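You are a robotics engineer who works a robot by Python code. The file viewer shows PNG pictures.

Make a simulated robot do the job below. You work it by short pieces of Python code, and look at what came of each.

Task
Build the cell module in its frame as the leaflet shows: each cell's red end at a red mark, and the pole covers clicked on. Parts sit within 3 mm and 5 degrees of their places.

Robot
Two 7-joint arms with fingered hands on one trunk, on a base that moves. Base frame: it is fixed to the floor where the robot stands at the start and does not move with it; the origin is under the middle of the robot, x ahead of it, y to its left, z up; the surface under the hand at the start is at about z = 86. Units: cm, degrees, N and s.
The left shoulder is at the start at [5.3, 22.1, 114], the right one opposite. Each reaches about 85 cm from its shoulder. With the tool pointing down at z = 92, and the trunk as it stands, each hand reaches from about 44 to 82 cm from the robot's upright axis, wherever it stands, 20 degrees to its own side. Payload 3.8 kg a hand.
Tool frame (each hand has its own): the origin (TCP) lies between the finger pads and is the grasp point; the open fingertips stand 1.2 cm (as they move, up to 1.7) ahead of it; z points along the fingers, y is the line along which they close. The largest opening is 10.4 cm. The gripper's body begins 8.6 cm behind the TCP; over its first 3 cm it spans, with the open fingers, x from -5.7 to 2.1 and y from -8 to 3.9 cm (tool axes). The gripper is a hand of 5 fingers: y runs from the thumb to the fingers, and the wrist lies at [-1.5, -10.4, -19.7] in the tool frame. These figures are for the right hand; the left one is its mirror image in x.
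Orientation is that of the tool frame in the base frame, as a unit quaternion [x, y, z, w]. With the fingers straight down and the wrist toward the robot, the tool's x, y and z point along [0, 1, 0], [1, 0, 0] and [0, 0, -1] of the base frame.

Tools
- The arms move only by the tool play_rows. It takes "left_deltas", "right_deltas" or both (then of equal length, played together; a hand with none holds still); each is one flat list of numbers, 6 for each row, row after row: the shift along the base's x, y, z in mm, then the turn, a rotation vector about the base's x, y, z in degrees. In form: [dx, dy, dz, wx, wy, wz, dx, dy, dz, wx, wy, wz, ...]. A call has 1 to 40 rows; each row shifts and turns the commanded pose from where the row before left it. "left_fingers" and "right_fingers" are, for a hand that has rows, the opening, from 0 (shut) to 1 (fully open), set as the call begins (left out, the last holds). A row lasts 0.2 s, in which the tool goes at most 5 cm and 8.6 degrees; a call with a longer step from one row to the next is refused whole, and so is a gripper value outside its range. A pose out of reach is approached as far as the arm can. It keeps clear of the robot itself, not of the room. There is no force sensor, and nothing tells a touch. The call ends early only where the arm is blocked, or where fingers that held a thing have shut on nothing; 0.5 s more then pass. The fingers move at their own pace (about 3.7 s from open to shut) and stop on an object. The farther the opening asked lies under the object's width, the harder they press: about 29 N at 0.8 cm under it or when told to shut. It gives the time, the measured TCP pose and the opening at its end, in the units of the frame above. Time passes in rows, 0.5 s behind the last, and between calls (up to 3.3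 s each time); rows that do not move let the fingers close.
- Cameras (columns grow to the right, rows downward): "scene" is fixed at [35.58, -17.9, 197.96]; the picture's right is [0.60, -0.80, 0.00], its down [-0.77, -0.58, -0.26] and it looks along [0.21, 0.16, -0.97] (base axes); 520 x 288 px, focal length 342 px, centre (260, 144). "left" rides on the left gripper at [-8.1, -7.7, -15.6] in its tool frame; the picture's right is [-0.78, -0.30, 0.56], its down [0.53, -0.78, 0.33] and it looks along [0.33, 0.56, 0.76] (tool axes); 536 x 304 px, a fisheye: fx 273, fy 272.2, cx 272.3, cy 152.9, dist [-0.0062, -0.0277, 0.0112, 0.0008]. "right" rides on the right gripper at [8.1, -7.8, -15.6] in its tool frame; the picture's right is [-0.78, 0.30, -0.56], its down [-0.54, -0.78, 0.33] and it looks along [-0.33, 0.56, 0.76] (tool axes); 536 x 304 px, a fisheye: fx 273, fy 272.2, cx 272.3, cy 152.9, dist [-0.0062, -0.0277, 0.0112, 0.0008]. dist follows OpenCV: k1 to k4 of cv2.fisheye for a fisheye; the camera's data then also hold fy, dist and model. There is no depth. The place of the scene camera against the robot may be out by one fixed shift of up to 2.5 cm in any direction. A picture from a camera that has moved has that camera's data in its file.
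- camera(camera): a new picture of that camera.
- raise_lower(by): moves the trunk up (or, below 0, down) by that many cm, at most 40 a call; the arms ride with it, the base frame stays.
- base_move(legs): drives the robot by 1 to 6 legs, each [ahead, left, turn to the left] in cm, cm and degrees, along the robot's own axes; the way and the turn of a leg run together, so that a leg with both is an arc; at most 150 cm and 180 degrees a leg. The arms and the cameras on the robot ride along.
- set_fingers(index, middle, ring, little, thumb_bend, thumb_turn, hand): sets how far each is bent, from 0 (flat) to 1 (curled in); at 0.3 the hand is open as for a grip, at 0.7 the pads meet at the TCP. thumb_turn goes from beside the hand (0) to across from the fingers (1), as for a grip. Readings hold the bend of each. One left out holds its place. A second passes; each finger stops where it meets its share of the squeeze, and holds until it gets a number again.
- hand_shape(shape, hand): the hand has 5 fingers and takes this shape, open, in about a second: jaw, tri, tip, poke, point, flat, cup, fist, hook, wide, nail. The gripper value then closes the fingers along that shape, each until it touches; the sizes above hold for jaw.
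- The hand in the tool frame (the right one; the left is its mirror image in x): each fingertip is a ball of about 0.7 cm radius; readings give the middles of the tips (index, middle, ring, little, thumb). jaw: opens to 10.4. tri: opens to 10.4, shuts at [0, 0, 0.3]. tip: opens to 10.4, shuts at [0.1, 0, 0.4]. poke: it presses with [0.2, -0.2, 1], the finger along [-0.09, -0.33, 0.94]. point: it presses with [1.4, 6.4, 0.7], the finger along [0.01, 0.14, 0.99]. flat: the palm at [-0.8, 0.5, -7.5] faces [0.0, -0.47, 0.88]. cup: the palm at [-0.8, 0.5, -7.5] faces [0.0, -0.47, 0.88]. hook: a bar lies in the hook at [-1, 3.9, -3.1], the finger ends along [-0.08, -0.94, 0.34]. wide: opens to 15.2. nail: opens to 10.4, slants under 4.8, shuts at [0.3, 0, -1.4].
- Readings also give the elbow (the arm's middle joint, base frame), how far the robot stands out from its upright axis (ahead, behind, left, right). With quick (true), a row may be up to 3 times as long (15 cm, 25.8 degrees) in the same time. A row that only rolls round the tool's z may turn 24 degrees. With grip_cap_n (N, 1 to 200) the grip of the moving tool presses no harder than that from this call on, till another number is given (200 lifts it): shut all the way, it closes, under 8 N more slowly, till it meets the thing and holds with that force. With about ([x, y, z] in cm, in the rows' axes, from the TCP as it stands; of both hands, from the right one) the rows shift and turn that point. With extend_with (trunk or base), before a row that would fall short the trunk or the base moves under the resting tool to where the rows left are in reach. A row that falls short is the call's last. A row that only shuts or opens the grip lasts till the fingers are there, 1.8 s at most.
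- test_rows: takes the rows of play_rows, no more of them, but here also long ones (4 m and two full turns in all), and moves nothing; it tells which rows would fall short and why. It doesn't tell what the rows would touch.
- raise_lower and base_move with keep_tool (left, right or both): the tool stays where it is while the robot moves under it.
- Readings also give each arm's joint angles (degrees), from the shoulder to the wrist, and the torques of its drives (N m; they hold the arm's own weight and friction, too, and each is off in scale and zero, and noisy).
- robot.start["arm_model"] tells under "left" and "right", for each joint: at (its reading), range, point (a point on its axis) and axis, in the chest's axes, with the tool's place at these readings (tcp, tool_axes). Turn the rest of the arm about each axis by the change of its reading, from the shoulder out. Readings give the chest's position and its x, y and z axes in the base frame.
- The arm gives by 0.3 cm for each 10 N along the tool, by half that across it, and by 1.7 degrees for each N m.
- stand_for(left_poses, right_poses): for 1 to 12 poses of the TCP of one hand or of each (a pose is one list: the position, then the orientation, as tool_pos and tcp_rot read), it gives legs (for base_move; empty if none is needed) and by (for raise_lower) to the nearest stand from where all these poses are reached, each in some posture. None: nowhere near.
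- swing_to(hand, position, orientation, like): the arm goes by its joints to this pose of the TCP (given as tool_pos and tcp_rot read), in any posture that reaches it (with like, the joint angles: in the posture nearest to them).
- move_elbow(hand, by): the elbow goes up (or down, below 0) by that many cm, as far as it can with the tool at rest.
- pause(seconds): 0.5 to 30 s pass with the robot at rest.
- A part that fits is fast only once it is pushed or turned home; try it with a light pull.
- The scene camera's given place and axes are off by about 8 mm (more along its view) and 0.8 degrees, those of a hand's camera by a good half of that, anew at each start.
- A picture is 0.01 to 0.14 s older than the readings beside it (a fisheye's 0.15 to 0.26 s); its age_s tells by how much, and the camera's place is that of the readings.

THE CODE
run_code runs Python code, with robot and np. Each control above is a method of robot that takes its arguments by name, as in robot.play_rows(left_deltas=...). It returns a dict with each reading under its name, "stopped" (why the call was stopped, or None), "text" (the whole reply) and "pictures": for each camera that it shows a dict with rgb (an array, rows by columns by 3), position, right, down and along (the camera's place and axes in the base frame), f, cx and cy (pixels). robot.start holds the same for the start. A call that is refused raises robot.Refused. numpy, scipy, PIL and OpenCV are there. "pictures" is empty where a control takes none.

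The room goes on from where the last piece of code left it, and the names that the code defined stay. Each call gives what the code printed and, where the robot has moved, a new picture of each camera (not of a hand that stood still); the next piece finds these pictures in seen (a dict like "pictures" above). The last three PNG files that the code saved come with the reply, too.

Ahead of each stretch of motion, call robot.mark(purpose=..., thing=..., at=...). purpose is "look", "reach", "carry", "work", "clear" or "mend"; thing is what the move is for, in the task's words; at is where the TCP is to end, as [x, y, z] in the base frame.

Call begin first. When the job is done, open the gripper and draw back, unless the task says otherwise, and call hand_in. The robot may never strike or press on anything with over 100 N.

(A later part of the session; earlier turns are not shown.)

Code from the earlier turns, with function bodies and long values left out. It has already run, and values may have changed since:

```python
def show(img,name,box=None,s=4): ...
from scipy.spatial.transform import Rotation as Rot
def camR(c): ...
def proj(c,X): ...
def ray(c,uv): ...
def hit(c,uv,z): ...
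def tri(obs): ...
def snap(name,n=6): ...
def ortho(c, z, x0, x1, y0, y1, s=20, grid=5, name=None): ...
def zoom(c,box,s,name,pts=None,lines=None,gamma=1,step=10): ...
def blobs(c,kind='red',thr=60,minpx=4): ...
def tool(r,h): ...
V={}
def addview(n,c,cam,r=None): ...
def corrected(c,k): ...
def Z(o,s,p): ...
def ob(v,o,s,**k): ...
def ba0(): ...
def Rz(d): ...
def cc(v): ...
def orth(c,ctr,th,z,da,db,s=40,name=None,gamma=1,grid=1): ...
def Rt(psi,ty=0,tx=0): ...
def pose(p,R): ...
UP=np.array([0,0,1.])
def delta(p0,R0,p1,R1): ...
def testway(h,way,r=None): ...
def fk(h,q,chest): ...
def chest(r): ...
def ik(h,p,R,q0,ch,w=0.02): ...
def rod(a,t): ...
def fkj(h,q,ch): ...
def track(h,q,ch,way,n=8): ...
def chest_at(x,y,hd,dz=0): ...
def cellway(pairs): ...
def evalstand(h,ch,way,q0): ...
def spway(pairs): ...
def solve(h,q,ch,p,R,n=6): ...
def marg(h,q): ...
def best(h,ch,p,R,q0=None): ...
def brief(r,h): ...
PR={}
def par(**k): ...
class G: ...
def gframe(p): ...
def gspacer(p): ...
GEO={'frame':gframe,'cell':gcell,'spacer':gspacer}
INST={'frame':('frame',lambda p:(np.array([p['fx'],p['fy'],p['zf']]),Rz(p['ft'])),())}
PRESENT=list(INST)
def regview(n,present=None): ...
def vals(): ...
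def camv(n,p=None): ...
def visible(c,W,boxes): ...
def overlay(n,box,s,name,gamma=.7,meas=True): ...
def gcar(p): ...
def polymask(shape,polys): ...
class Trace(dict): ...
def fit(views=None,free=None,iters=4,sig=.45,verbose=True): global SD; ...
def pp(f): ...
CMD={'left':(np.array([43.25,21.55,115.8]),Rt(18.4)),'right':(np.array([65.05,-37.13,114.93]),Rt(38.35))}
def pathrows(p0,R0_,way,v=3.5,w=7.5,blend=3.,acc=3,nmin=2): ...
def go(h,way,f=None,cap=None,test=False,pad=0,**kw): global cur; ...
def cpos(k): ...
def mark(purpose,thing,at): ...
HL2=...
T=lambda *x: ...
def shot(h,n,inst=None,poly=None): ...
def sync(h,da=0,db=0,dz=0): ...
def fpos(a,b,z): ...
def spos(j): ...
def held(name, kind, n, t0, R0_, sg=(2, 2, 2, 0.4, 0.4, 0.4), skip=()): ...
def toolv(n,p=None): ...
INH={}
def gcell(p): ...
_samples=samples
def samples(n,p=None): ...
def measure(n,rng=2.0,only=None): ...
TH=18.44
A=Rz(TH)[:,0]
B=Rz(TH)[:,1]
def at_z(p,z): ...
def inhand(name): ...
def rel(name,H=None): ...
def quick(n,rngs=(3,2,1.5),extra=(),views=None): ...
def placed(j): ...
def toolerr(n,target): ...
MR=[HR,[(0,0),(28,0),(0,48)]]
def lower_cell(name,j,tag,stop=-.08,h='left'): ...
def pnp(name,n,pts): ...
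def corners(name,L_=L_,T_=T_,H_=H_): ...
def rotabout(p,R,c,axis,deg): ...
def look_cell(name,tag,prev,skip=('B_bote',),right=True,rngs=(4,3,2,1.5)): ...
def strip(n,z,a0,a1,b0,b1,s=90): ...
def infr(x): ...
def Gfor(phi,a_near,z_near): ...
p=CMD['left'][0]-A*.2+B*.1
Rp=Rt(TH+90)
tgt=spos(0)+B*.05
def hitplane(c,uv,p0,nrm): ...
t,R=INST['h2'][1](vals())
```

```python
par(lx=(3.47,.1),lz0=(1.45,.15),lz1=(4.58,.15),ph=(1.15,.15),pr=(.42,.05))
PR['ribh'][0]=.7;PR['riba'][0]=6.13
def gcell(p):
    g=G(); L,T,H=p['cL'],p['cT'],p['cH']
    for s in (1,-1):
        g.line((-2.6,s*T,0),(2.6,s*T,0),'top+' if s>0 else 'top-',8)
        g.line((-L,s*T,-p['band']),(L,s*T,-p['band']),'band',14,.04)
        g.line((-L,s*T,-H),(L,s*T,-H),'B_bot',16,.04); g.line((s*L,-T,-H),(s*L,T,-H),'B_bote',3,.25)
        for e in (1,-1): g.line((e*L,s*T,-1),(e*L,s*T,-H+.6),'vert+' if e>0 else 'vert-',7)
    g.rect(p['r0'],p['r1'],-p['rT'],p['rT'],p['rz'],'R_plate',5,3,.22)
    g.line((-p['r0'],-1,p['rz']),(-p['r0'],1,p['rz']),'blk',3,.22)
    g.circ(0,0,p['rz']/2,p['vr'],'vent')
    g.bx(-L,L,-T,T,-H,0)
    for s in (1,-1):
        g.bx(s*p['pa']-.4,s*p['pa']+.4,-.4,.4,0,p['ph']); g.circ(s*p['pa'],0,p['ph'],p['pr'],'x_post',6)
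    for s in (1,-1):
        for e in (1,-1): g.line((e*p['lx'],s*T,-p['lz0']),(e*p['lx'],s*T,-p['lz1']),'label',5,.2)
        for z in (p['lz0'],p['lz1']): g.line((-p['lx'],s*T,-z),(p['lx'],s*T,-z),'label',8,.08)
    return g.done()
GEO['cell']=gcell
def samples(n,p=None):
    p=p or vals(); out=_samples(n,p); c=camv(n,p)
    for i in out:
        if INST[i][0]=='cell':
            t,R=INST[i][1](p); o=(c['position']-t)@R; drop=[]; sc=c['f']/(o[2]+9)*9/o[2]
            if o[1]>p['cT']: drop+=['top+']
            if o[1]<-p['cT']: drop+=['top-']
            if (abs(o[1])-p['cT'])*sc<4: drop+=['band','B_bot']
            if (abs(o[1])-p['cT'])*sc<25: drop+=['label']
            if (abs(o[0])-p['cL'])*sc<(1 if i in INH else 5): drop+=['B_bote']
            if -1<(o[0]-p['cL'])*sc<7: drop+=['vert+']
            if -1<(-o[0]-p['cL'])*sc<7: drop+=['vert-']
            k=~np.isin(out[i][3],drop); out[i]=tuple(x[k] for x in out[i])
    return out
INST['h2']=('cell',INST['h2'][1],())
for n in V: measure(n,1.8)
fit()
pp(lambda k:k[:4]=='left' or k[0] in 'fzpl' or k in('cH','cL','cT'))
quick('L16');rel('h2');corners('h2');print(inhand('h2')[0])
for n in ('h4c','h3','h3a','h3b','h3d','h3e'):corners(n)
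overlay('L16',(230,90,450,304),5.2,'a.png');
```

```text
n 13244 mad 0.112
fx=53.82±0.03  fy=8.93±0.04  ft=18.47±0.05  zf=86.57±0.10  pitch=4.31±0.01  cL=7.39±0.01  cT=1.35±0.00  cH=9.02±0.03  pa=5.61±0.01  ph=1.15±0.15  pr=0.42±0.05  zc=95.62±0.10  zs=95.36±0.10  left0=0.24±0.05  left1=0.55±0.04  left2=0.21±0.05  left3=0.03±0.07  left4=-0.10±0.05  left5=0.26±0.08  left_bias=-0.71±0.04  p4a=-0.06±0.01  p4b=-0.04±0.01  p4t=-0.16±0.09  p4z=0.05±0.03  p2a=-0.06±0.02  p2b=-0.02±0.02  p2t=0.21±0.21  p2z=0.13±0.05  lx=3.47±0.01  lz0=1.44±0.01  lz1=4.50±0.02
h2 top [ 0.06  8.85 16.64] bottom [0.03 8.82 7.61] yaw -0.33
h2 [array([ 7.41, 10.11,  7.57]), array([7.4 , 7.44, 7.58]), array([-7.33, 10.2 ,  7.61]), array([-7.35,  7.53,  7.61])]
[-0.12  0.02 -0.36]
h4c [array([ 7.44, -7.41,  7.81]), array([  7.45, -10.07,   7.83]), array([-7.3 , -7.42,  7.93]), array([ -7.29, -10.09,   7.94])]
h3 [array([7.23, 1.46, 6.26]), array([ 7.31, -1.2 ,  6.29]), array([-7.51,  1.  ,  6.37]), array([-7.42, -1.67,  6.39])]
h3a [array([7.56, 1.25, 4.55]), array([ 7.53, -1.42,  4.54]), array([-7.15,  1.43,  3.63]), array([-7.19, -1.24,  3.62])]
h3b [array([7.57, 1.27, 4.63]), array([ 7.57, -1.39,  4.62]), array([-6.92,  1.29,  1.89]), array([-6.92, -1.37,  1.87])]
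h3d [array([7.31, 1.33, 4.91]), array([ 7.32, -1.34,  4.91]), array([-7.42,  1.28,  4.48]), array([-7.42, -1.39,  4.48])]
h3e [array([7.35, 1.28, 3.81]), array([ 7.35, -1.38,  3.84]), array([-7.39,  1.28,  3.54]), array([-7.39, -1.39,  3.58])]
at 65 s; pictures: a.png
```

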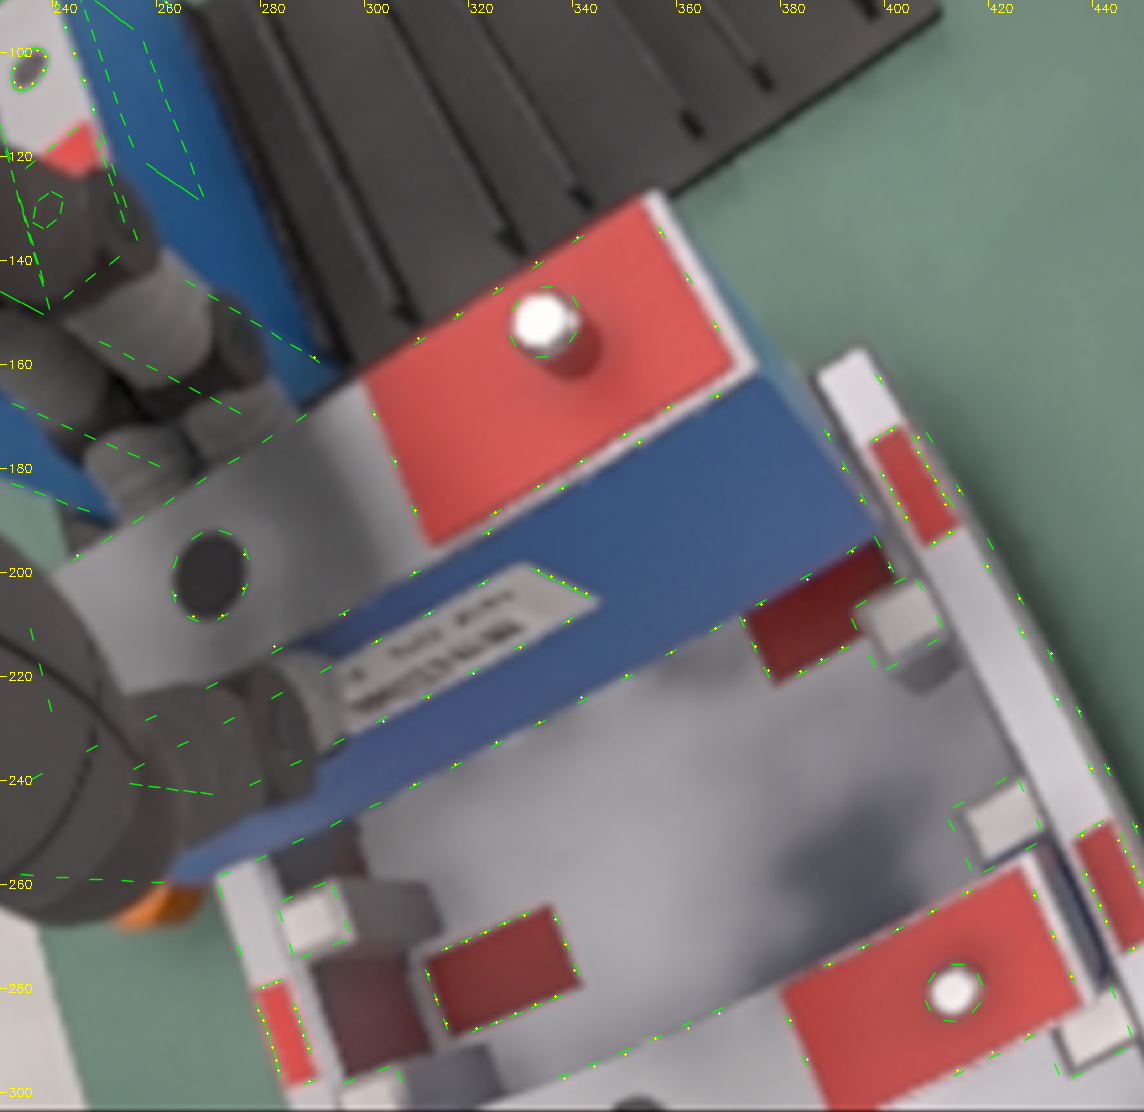

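```python
def step_cell(name,j,zb,new,tag,v=.6,gain=1.,right=False,skip=()):
    top,bot,yaw=rel(name); mid=.85*bot+.15*top
    p0,R0_=CMD['left']
    p=p0+gain*(-A*mid[0]+B*(PR['pitch'][0]*(2-j)-mid[1])); R=Rz(-yaw*gain)@R0_
    dz=bot[2]-zb
    go('left',[(p-UP*min(.25*dz,.3),R,min(v,.3)),(p-UP*dz,R,v)],acc=2)
    return look_cell(new,tag,name,skip=skip,right=right)
step_cell('h2',0,5.25,'h2a','L17');
```

```text
h2 top [ 0.06  8.85 16.64] bottom [0.03 8.82 7.61] yaw -0.33
6 rows t 66.3 stop None pos [ 51.05  16.76 100.16] err abz [-0.1  -0.14 -0.08] rot [-0.17  0.32  0.11] w 2.07 
  q [129.1, 26.4, -122.0, 87.4, 95.4, -104.8, 139.9] tq [24.57, -2.67, 6.37, -4.39, -0.67, -1.38, 0.2] 
  tips [[-0.95, 1.92, 0.33], [0.79, 1.85, 0.44], [-0.02, -1.65, 0.32]] {"left joints allow a turn about the tool's z of": [280.0, -60.0]}
h2a top [-0.15  8.53 14.18] bottom [-0.26  8.5   5.16] yaw 0.18
h2a [array([7.1 , 9.85, 5.04]), array([7.11, 7.19, 5.04]), array([-7.64,  9.81,  5.23]), array([-7.63,  7.14,  5.24])]
in hand [-0.09  0.25 -0.61] [0.12 0.37 0.36]
at 66 s; pictures: scene, left, a.png
```

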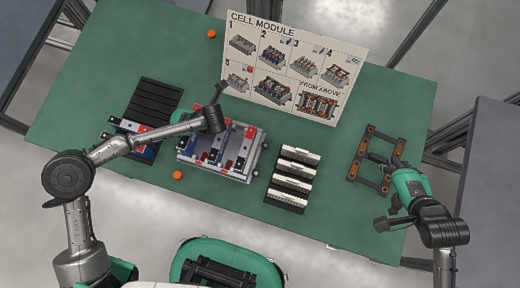

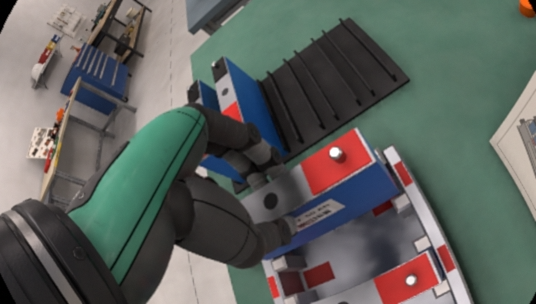

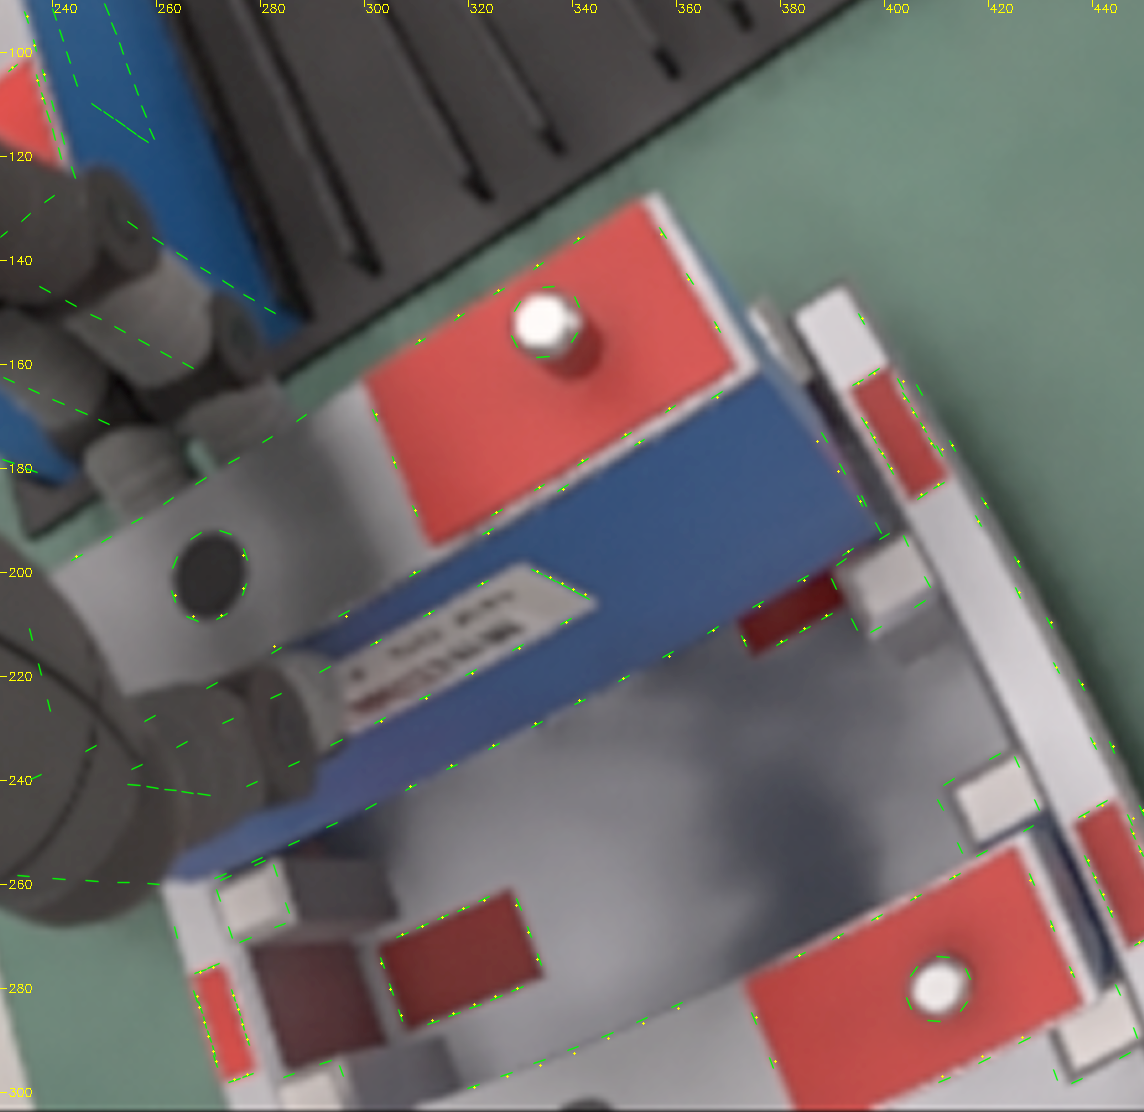

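```python
step_cell('h2a',0,4.9,'h2b','L18',v=.2,gain=.9);
for n in V:
    if V[n]['cam']=='left':
        p,R=tool(V[n]['r'],'left'); print(n,R.T@(V[n]['c']['position']-p))
```

```text
h2a top [-0.15  8.53 14.18] bottom [-0.26  8.5   5.16] yaw 0.18
4 rows t 67.6 stop None pos [51.24 17.01 99.96] err abz [-0.06 -0.06 -0.02] rot [-0.17  0.32  0.27] w 2.07 
  q [128.8, 26.4, -122.1, 86.9, 95.1, -104.6, 139.6] tq [24.09, -2.06, 6.73, -4.18, -0.68, -1.33, 0.2] 
  tips [[-0.95, 1.92, 0.33], [0.79, 1.85, 0.44], [-0.02, -1.65, 0.32]] {"left joints allow a turn about the tool's z of": [280.0, -60.0]}
h2b top [ 0.08  8.66 13.9 ] bottom [-0.03  8.63  4.88] yaw 0.31
h2b [array([ 7.33, 10.01,  4.76]), array([7.35, 7.34, 4.77]), array([-7.41,  9.93,  4.94]), array([-7.39,  7.26,  4.95])]
in hand [-0.02  0.24 -0.49] [0.07 0.4  0.15]
L0 [ -8.25  -7.7  -15.58]
L2 [ -8.07  -7.76 -15.71]
L3 [ -8.1   -7.86 -15.56]
L4 [ -8.18  -7.71 -15.47]
L5 [ -8.07  -7.61 -15.67]
L6 [ -8.12  -7.81 -15.71]
L7 [ -8.26  -7.95 -15.67]
L8 [ -8.12  -7.79 -15.55]
L9 [ -8.19  -7.82 -15.79]
L10 [ -8.11  -7.88 -15.46]
L10a [ -8.04  -7.82 -15.63]
L10b [ -8.06  -7.66 -15.55]
L11 [ -8.05  -7.87 -15.59]
L12 [ -8.06  -7.8  -15.68]
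L13 [ -8.15  -7.76 -15.57]
L14 [ -8.19  -7.64 -15.44]
L15 [ -8.17  -7.92 -15.74]
L16 [ -8.26  -7.85 -15.5 ]
L17 [ -8.19  -7.67 -15.72]
L18 [ -8.14  -7.67 -15.6 ]
at 68 s; pictures: scene, a.png
```

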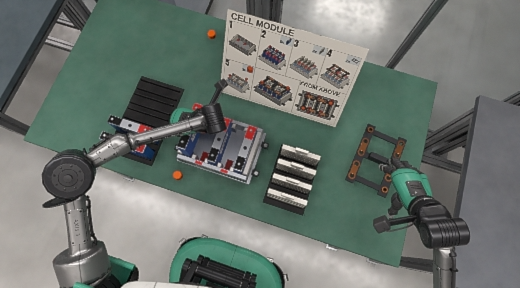

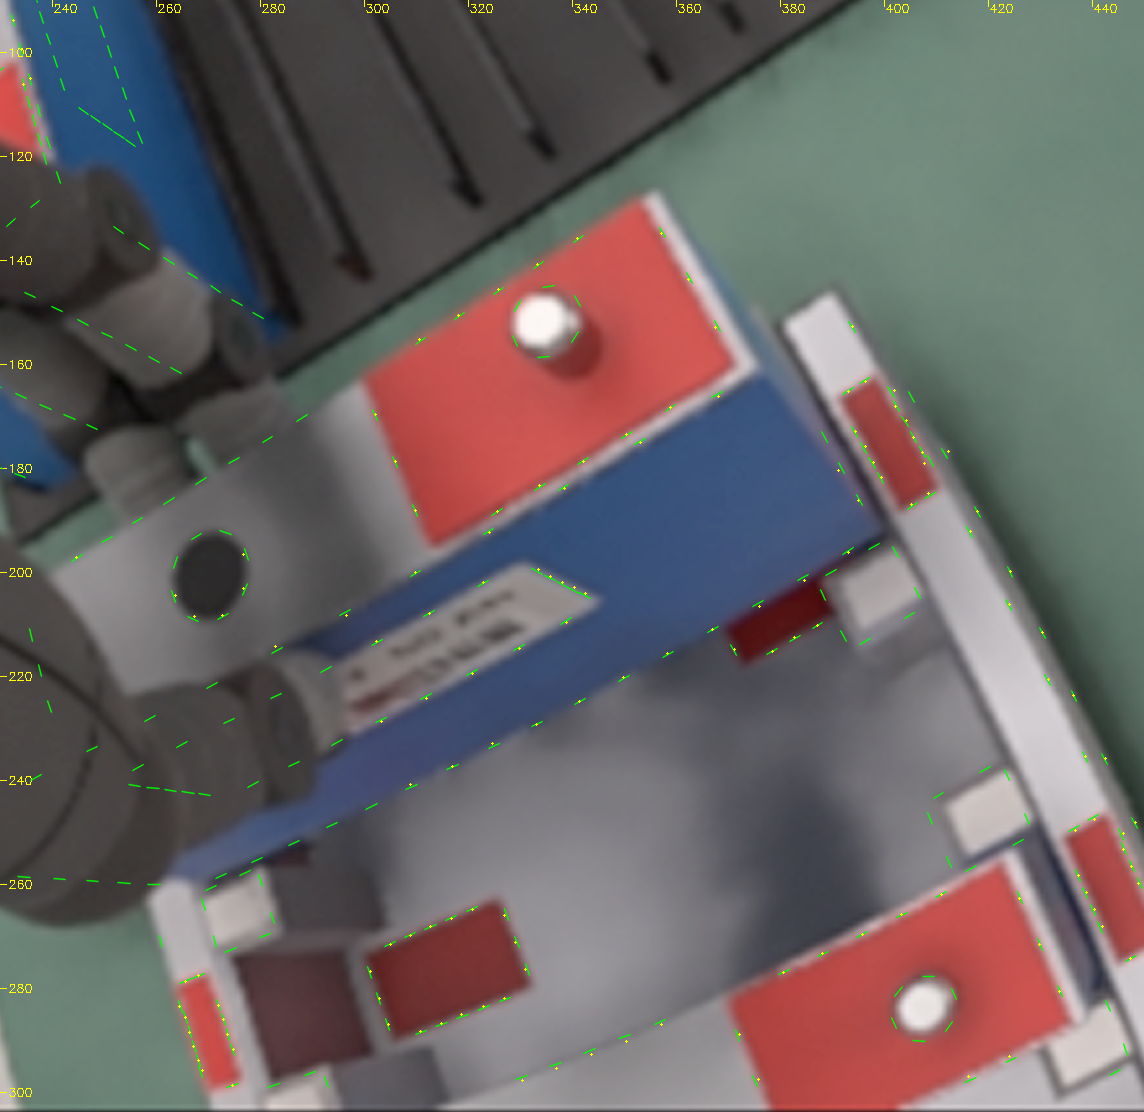

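```python
MOUNT={}
for h in ('left','right'):
    ts=[];Rs=[]
    for n in V:
        if V[n]['cam']==h:
            p,R=tool(V[n]['r'],h); ts.append(R.T@(V[n]['c']['position']-p)); Rs.append(camR(V[n]['c'])@R)
    MOUNT[h]=(np.mean(ts,0),Rot.from_matrix(np.array(Rs)).mean().as_matrix())
OLD=set(V); _toolv=toolv
def toolv(n,p=None):
    if n in OLD: return _toolv(n,p)
    p=p or vals(); t,M=MOUNT[V[n]['cam']]
    c1=corrected(V[n]['c'],np.array([p[f'{n}_{i}'] for i in range(6)])); R=camR(c1).T@M
    return c1['position']-R@t,R
def finish_cell(name,j,tag,zend=-.08):
    top,bot,yaw=step_cell(name,j,3.85,name+'i',tag+'i',v=.25,gain=.5)
    if abs(bot[2]-3.85)>.22 or abs(top[0]-bot[0])>.3 or abs(top[1]-bot[1])>.35: raise RuntimeError('check entry')
    p,R=CMD['left']; d=-A*top[0]*.6+B*(PR['pitch'][0]*(2-j)-top[1])*.6
    go('left',[(p+d-UP*(bot[2]-zend-.7),R,.7),(p+d-UP*(bot[2]-zend),R,.35)],acc=2)
    return look_cell(name+'s',tag+'s',name+'i',skip=('B_bot','B_bote'),right=False)
finish_cell('h2b',0,'L19');
```

```text
h2b top [ 0.08  8.66 13.9 ] bottom [-0.03  8.63  4.88] yaw 0.31
6 rows t 69.0 stop None pos [51.09 16.87 99.46] err abz [-0.26 -0.13  0.51] rot [ 0.26 -0.19  0.07] w 2.08 
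  q [128.2, 26.5, -122.2, 87.8, 94.2, -103.8, 140.4] tq [20.85, -2.33, 5.07, -4.84, -1.07, 0.07, 0.23] 
  tips [[-0.95, 1.92, 0.33], [0.79, 1.85, 0.44], [-0.02, -1.65, 0.32]] {"left joints allow a turn about the tool's z of": [280.0, -60.0]}
h2bi top [-0.14  8.54 13.33] bottom [0.17 8.55 4.32] yaw -0.58
h2bi [array([7.55, 9.81, 4.55]), array([7.52, 7.14, 4.54]), array([-7.19,  9.96,  4.04]), array([-7.21,  7.29,  4.04])]
in hand [ 0.07  0.12 -0.53] [ 0.11 -1.65  0.59]
Traceback (most recent call last):
  File "code44", line 21, in <module>
    finish_cell('h2b',0,'L19');
    ~~~~~~~~~~~^^^^^^^^^^^^^^^
  File "code44", line 17, in finish_cell
    if abs(bot[2]-3.85)>.22 or abs(top[0]-bot[0])>.3 or abs(top[1]-bot[1])>.35: raise RuntimeError('check entry')
                                                                                ^^^^^^^^^^^^^^^^^^^^^^^^^^^^^^^^^
RuntimeError: check entry
at 69 s; pictures: scene, left, a.png
```

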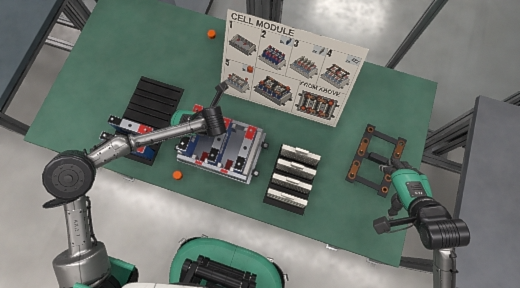

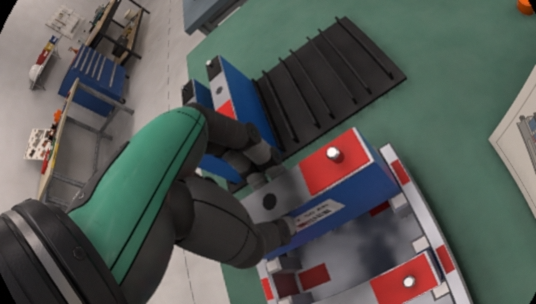

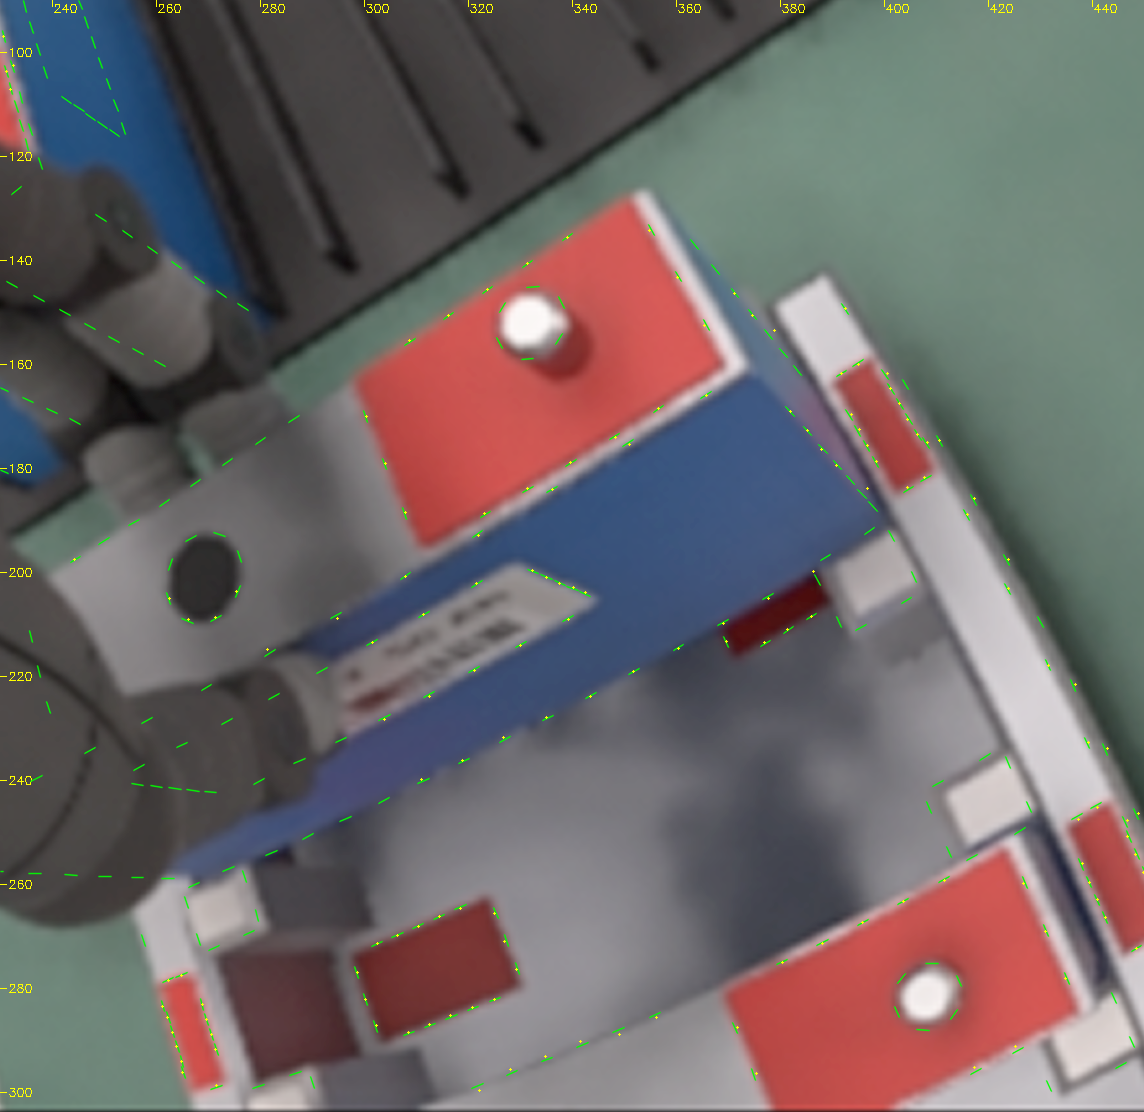

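```python
p,R=CMD['left']
go('left',[(p-A*.2+UP*.2+B*.03,R,.1)],acc=1)
look_cell('h2c','L20','h2bi',skip=(),right=False);
```

```text
3 rows t 69.8 stop None pos [51.07 16.85 99.41] err abz [-0.08 -0.18  0.26] rot [ 0.26 -0.19  0.07] w 2.07 
  q [128.9, 26.4, -123.1, 88.2, 94.9, -103.2, 140.5] tq [23.83, -1.72, 5.65, -4.07, -0.66, -0.84, 0.23] 
  tips [[-0.95, 1.92, 0.33], [1.1, 1.87, 0.43], [-0.02, -1.65, 0.32]] {"left joints allow a turn about the tool's z of": [280.0, -60.0]}
h2c top [-0.25  8.54 13.2 ] bottom [0.18 8.54 4.19] yaw -0.02
h2c [array([7.55, 9.87, 4.52]), array([7.55, 7.2 , 4.52]), array([-7.18,  9.88,  3.81]), array([-7.18,  7.21,  3.81])]
in hand [ 0.14  0.11 -0.51] [ 0.09 -2.41  0.  ]
at 70 s; pictures: scene, a.png
```

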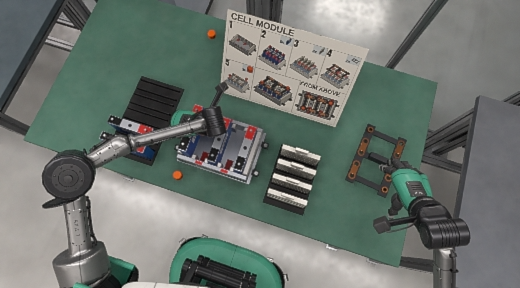

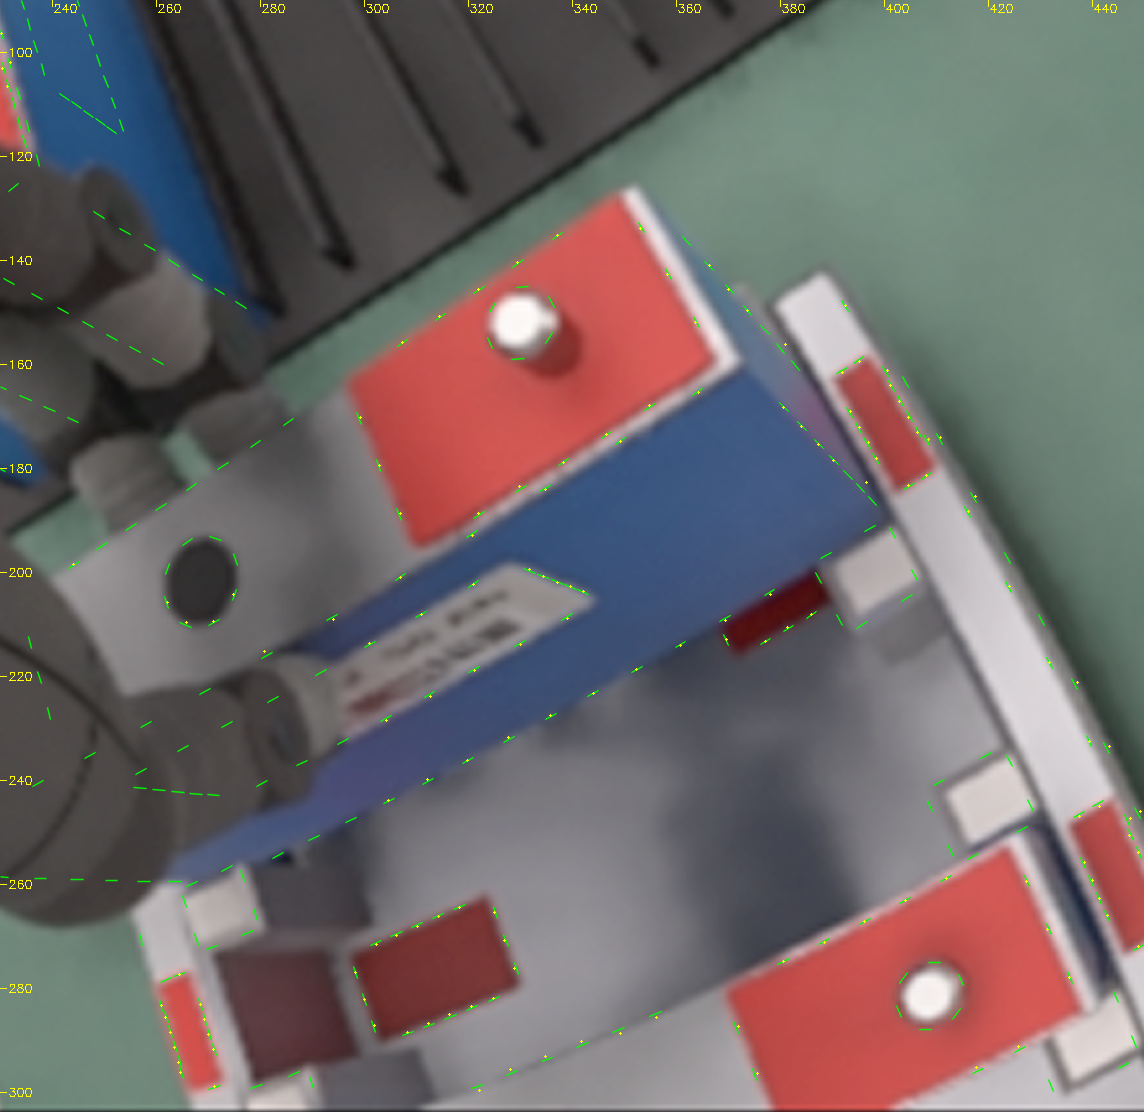

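```python
p,R=CMD['left']; p,R=rotabout(p,R,p,B,2.0)
go('left',[(p+UP*.25+B*.03,R,.1)],w=.7,acc=1)
look_cell('h2d','L21','h2c',skip=(),right=False);
```

```text
3 rows t 70.8 stop None pos [51.13 16.92 99.5 ] err abz [-0.   -0.16  0.1 ] rot [-0.13 -0.05 -0.04] w 2.04 
  q [128.3, 25.7, -122.8, 86.0, 96.0, -104.4, 138.1] tq [24.83, -1.9, 6.54, -4.29, -0.4, -1.57, 0.13] 
  tips [[-0.95, 1.92, 0.33], [1.1, 1.87, 0.43], [-0.01, -1.62, 0.3]] {"left joints allow a turn about the tool's z of": [280.0, -60.0]}
h2d top [-0.1   8.58 13.29] bottom [-0.02  8.63  4.27] yaw 0.67
h2d [array([ 7.33, 10.05,  4.31]), array([7.36, 7.38, 4.3 ]), array([-7.41,  9.88,  4.19]), array([-7.38,  7.21,  4.17])]
in hand [ 0.08  0.09 -0.49] [-0.4  -2.32 -0.44]
at 71 s; pictures: scene, a.png
```

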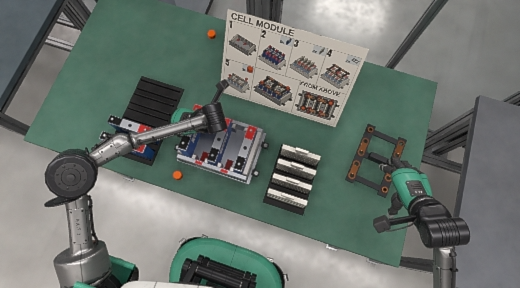

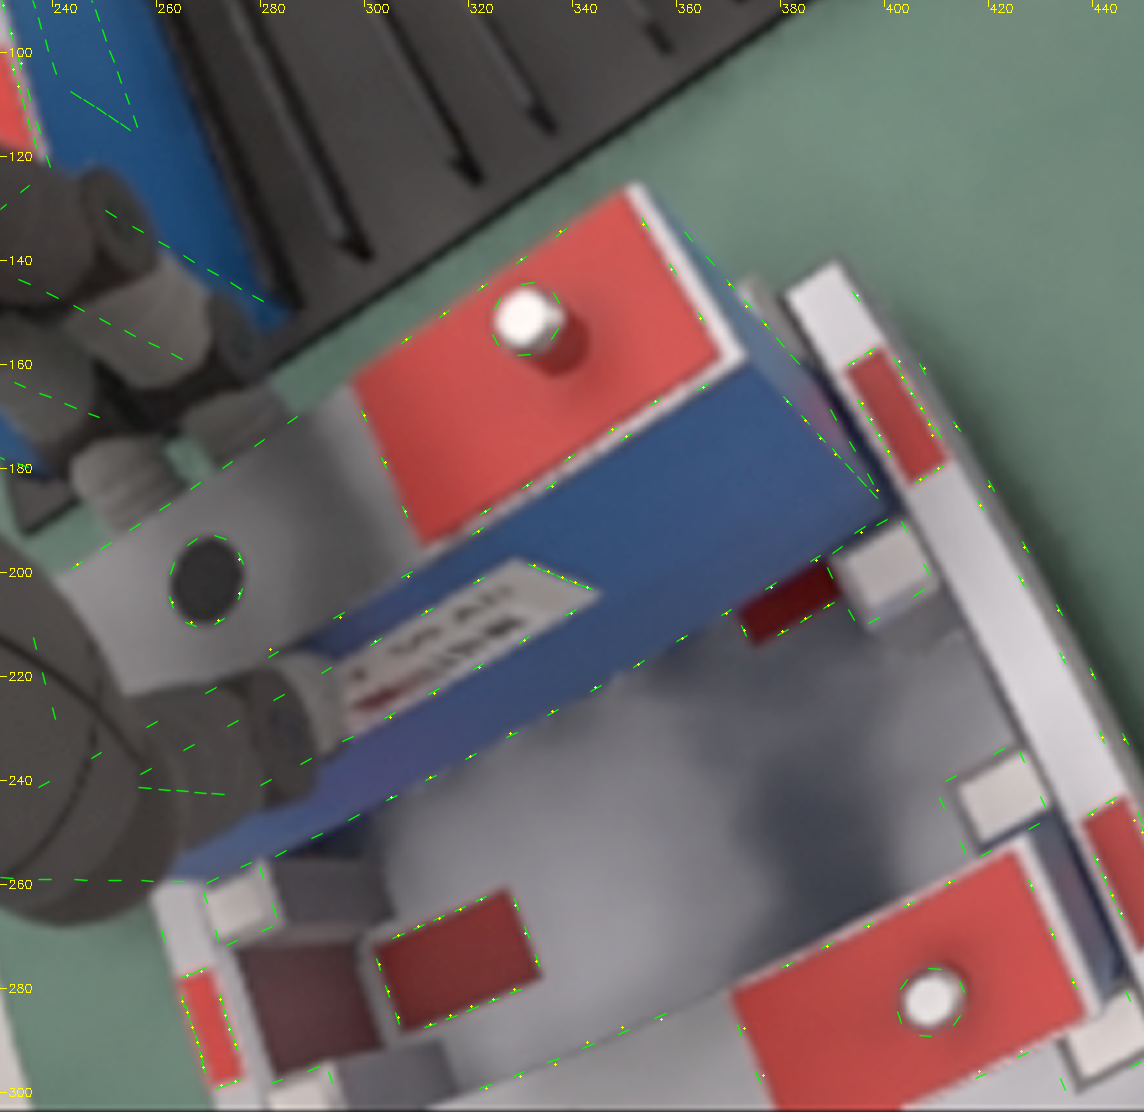

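```python
def sink_cell(name,j,tag,z1,zend=-.08,da=0):
    top,bot,yaw=rel(name); p,R=CMD['left']; R=Rz(-.6*yaw)@R
    go('left',[(p-UP*(bot[2]-z1)+A*da,R,.3)],acc=2)
    top,bot,yaw=look_cell(name+'i',tag+'i',name,skip=(),right=False)
    if abs(bot[2]-z1)>.25 or abs(top[0]-bot[0])>.35 or abs(top[1]-bot[1])>.35: raise RuntimeError('check entry')
    p,R=CMD['left']; d=-A*top[0]*.6+B*(PR['pitch'][0]*(2-j)-top[1])*.6
    go('left',[(p+d-UP*(bot[2]-zend-.7),R,.6),(p+d-UP*(bot[2]-zend),R,.35)],acc=2)
    return look_cell(name+'s',tag+'s',name+'i',skip=('B_bot','B_bote'),right=False)
sink_cell('h2d',0,'L22',3.2);
```

```text
h2d top [-0.1   8.58 13.29] bottom [-0.02  8.63  4.27] yaw 0.67
5 rows t 72.2 stop None pos [51.13 17.05 98.4 ] err abz [ 0.04 -0.04  0.07] rot [-0.13 -0.05  0.36] w 2.04 
  q [127.3, 25.8, -123.0, 86.3, 95.4, -103.6, 138.8] tq [23.82, -2.58, 6.25, -4.07, -0.38, -1.61, 0.12] 
  tips [[-0.95, 1.92, 0.33], [1.1, 1.87, 0.43], [-0.01, -1.62, 0.3]] {"left joints allow a turn about the tool's z of": [280.0, -60.0]}
h2di top [-0.12  8.64 12.25] bottom [-0.04  8.61  3.22] yaw 0.72
h2di [array([ 7.32, 10.04,  3.26]), array([7.35, 7.37, 3.27]), array([-7.42,  9.85,  3.13]), array([-7.39,  7.19,  3.14])]
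in hand [ 0.1   0.1  -0.48] [ 0.06 -2.44 -0.74]
8 rows t 74.2 stop None pos [51.21 17.03 95.13] err abz [ 0.04 -0.06  0.1 ] rot [-0.02 -0.03  0.13] w 2.04 
  q [123.9, 25.6, -123.6, 86.5, 93.4, -101.1, 140.6] tq [23.12, -2.72, 5.62, -3.62, -0.43, -1.3, 0.05] 
  tips [[-0.83, 1.87, 0.26], [1.1, 1.87, 0.43], [0.17, -1.76, 0.32]] {"left joints allow a turn about the tool's z of": [280.0, -50.0]}
h2ds top [-0.07  8.56  9.06] bottom [-0.05  8.53  0.04] yaw 0.14
h2ds [array([7.32, 9.88, 0.03]), array([7.33, 7.21, 0.04]), array([-7.42,  9.84, -0.01]), array([-7.42,  7.18, -0.  ])]
in hand [ 0.14  0.1  -0.49] [ 0.05 -2.02 -0.41]
at 74 s; pictures: scene, left, a.png
```

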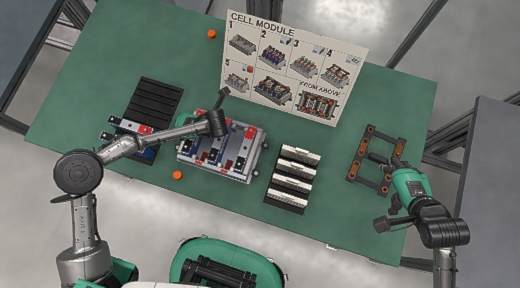

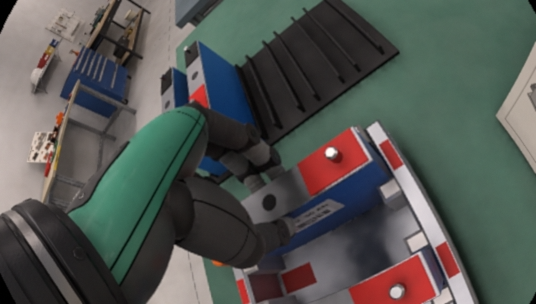

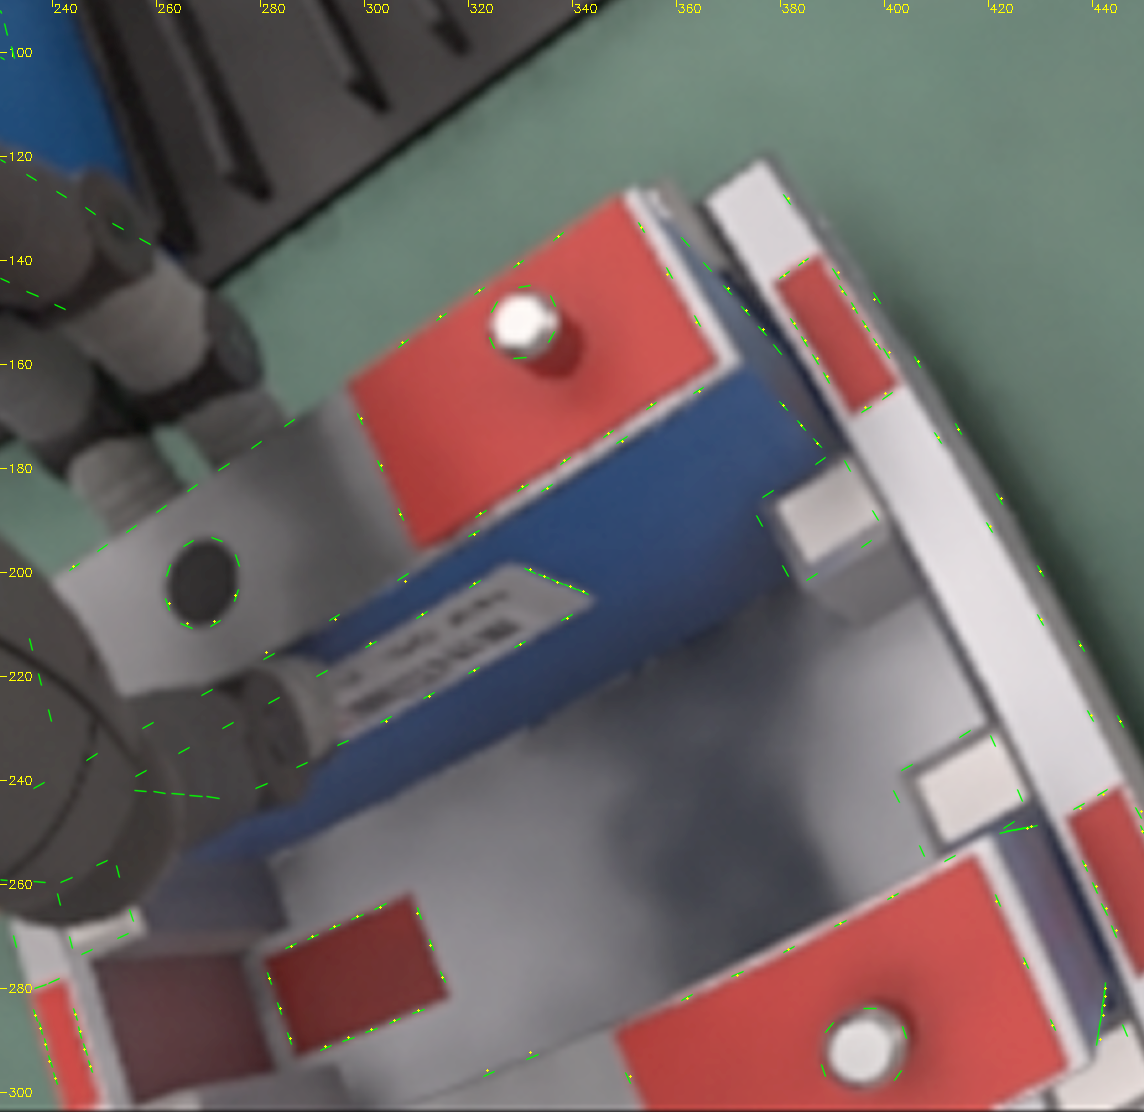

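```python
p,R=CMD['left']
mark('clear','third cell',p+UP*5)
go('left',[],f=.345)
placed(0)
g=cpos(1)-UP*.5
mark('reach','fourth cell',g)
go('left',[(at_z(p,99.5),R,1.5),(at_z(g,99.8),Rt(TH),3.5),(g,Rt(TH),1.2)])
shot('left','L23',poly=[HL2]);quick('L23');toolerr('L23',cpos(1));
```

```text
1 rows t 76.2 stop None pos [51.23 16.92 95.05] err abz [ 0.02 -0.18  0.02] rot [-0.02 -0.03  0.25] w 3.69 
  q [123.7, 25.5, -123.6, 86.5, 93.4, -101.0, 140.5] tq [20.11, -2.7, 5.13, -2.59, -0.2, -0.82, 0.04] 
  tips [[-0.84, 2.47, 0.39], [0.87, 2.47, 0.47], [0.03, -2.61, 0.36]] {"left joints allow a turn about the tool's z of": [280.0, -50.0]}
21 rows t 80.7 stop None pos [40.73 34.01 95.03] err abz [ 0.13 -0.09 -0.09] rot [-0.12  0.23  0.11] w 3.69 
  q [133.2, 92.0, -122.8, 114.0, 74.1, -58.4, 26.7] tq [10.82, -7.73, 6.22, 0.67, -0.09, 0.48, 0.14] 
  tips [[-0.84, 2.47, 0.39], [0.87, 2.47, 0.47], [0.03, -2.61, 0.36]] {"left joints allow a turn about the tool's z of": [180.0, -160.0]}
tool-target abz [-0.02  0.   -0.39]
at 81 s; pictures: scene, left
```

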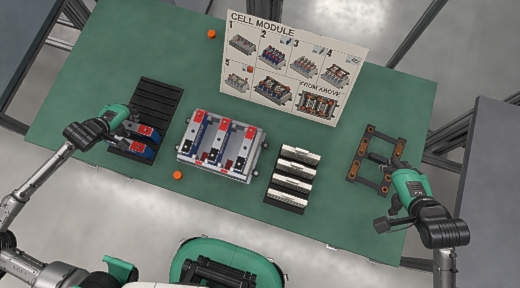

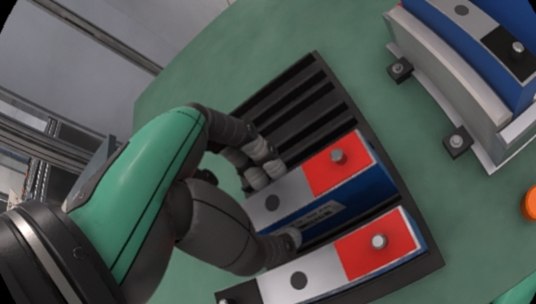

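```python
go('left',[],f=0,cap=25)
PRESENT.remove('c1')
mark('carry','fourth cell',spos(3))
p=CMD['left'][0]
go('left',[(p+UP*2,Rt(TH),.8)])
look_cell('h1','L24','h4b',skip=(),right=False);
```

```text
1 rows t 82.2 stop None pos [40.78 34.04 95.01] err abz [ 0.19 -0.08 -0.11] rot [-0.19  0.13  0.11] w 2.16 
  q [133.2, 91.9, -122.8, 113.9, 74.1, -58.3, 26.7] tq [10.93, -7.35, 6.86, 1.23, -0.03, 0.34, 0.11] 
  tips [[-0.84, 1.81, 0.34], [0.8, 1.82, 0.39], [0.02, -1.85, 0.19]] {"left joints allow a turn about the tool's z of": [180.0, -160.0]}
5 rows t 83.8 stop None pos [40.6  34.04 96.97] err abz [ 0.01 -0.02 -0.15] rot [-0.21  0.29  0.11] w 2.09 
  q [134.0, 91.7, -120.4, 113.8, 75.9, -61.3, 25.9] tq [14.99, -8.23, 9.24, 0.01, -0.22, 1.33, 0.12] 
  tips [[-0.84, 1.81, 0.34], [0.8, 1.82, 0.39], [0.01, -1.76, 0.21]] {"left joints allow a turn about the tool's z of": [180.0, -160.0]}
h1 top [-4.56 28.09 10.86] bottom [-4.64 28.06  1.84] yaw 0.87
h1 [array([-3.19, 20.71,  1.83]), array([-5.86, 20.67,  1.85]), array([-3.41, 35.45,  1.78]), array([-6.08, 35.41,  1.8 ])]
in hand [-0.02 -0.01 -0.56] [ 0.23 -0.09 -0.6 ]
at 84 s; pictures: scene, left, a.png
```

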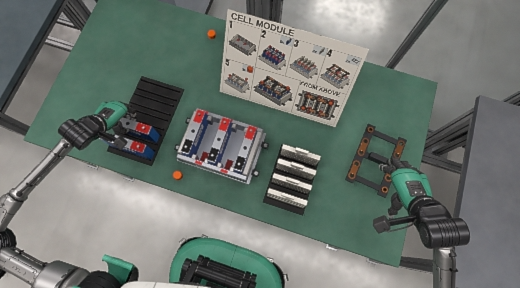

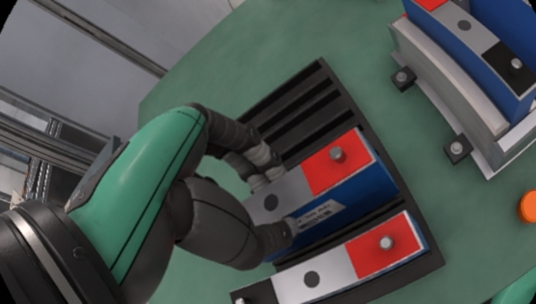

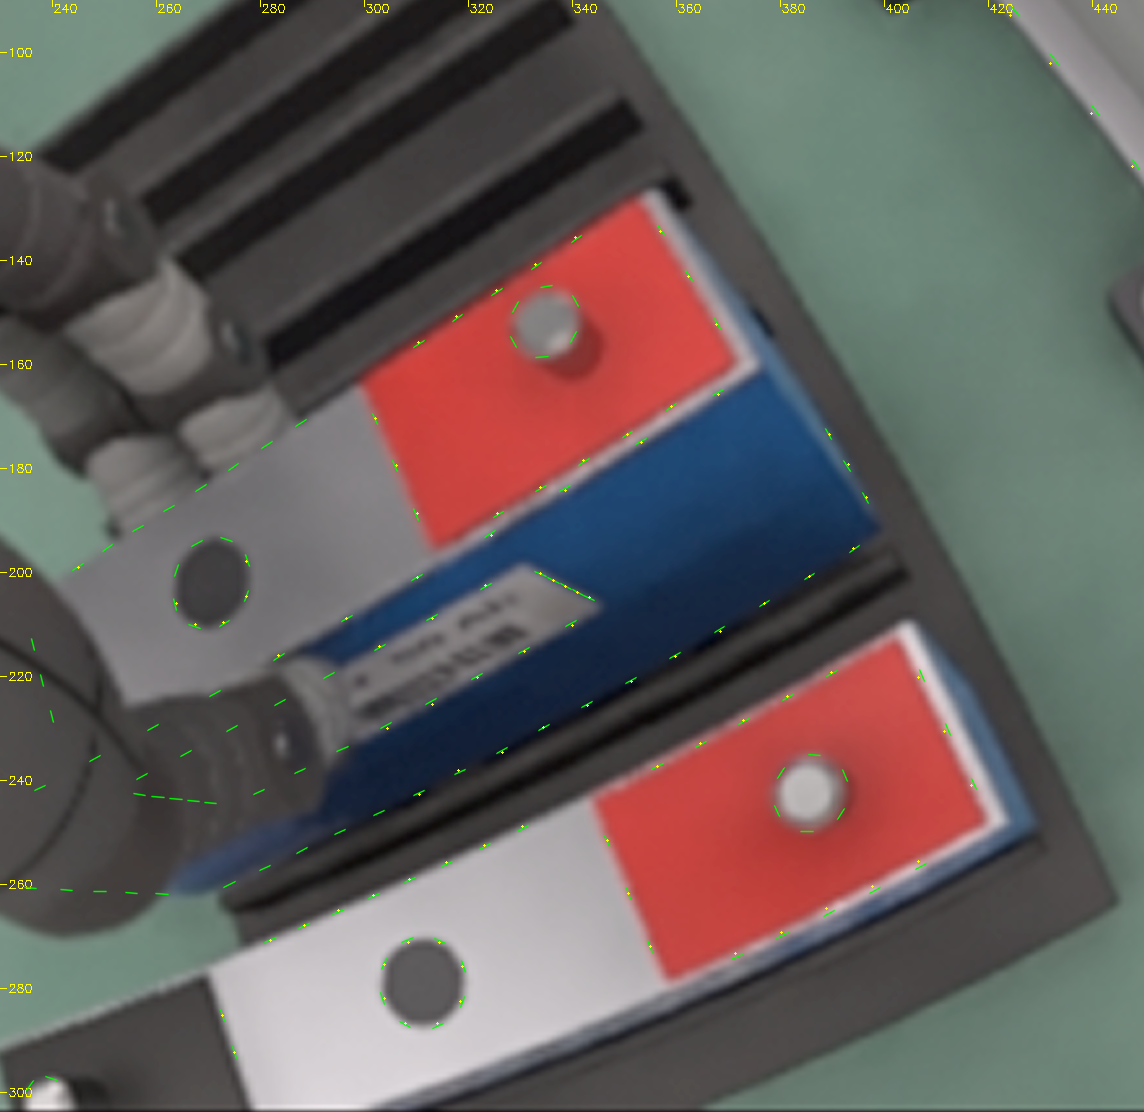

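```python
Rq=Rt(TH-90-.7); Rq3=Rot.from_rotvec(np.radians(-3)*B).as_matrix()@Rq
p=CMD['left'][0]; tgt=spos(3)-A*.1
go('left',[(at_z(p,106.9),Rt(TH),2.5),(at_z(tgt,106.9),Rq3,3),(at_z(tgt,105.5),Rq3,.8),(at_z(tgt,100.9),Rq3,1.3)],w=6.5)
look_cell('h1a','L25','h1',skip=(),right=True);overlay('R25',(0,0,180,130),7,'b.png');
```

```text
26 rows t 89.5 stop None pos [ 55.18   4.83 100.71] err abz [ 0.09 -0.01 -0.19] rot [0.04 0.22 0.09] w 2.02 
  q [115.7, 40.3, -103.4, 85.4, 130.8, -63.0, -55.0] tq [24.23, -1.82, 8.8, -2.44, 1.04, 0.72, 0.11] 
  tips [[-0.84, 1.81, 0.34], [0.8, 1.82, 0.39], [-0.04, -1.82, 0.23]] {"left joints allow a turn about the tool's z of": [110.0, -230.0]}
h1a top [-0.03 -4.36 14.71] bottom [ 0.27 -4.34  5.69] yaw -0.50
h1a [array([-7.11, -5.61,  5.42]), array([-7.09, -2.94,  5.42]), array([ 7.62, -5.73,  5.9 ]), array([ 7.64, -3.07,  5.91])]
in hand [ 0.02 -0.01 -0.52] [ 0.09 -0.88 -0.08]
at 90 s; pictures: scene, left, a.png, b.png
```

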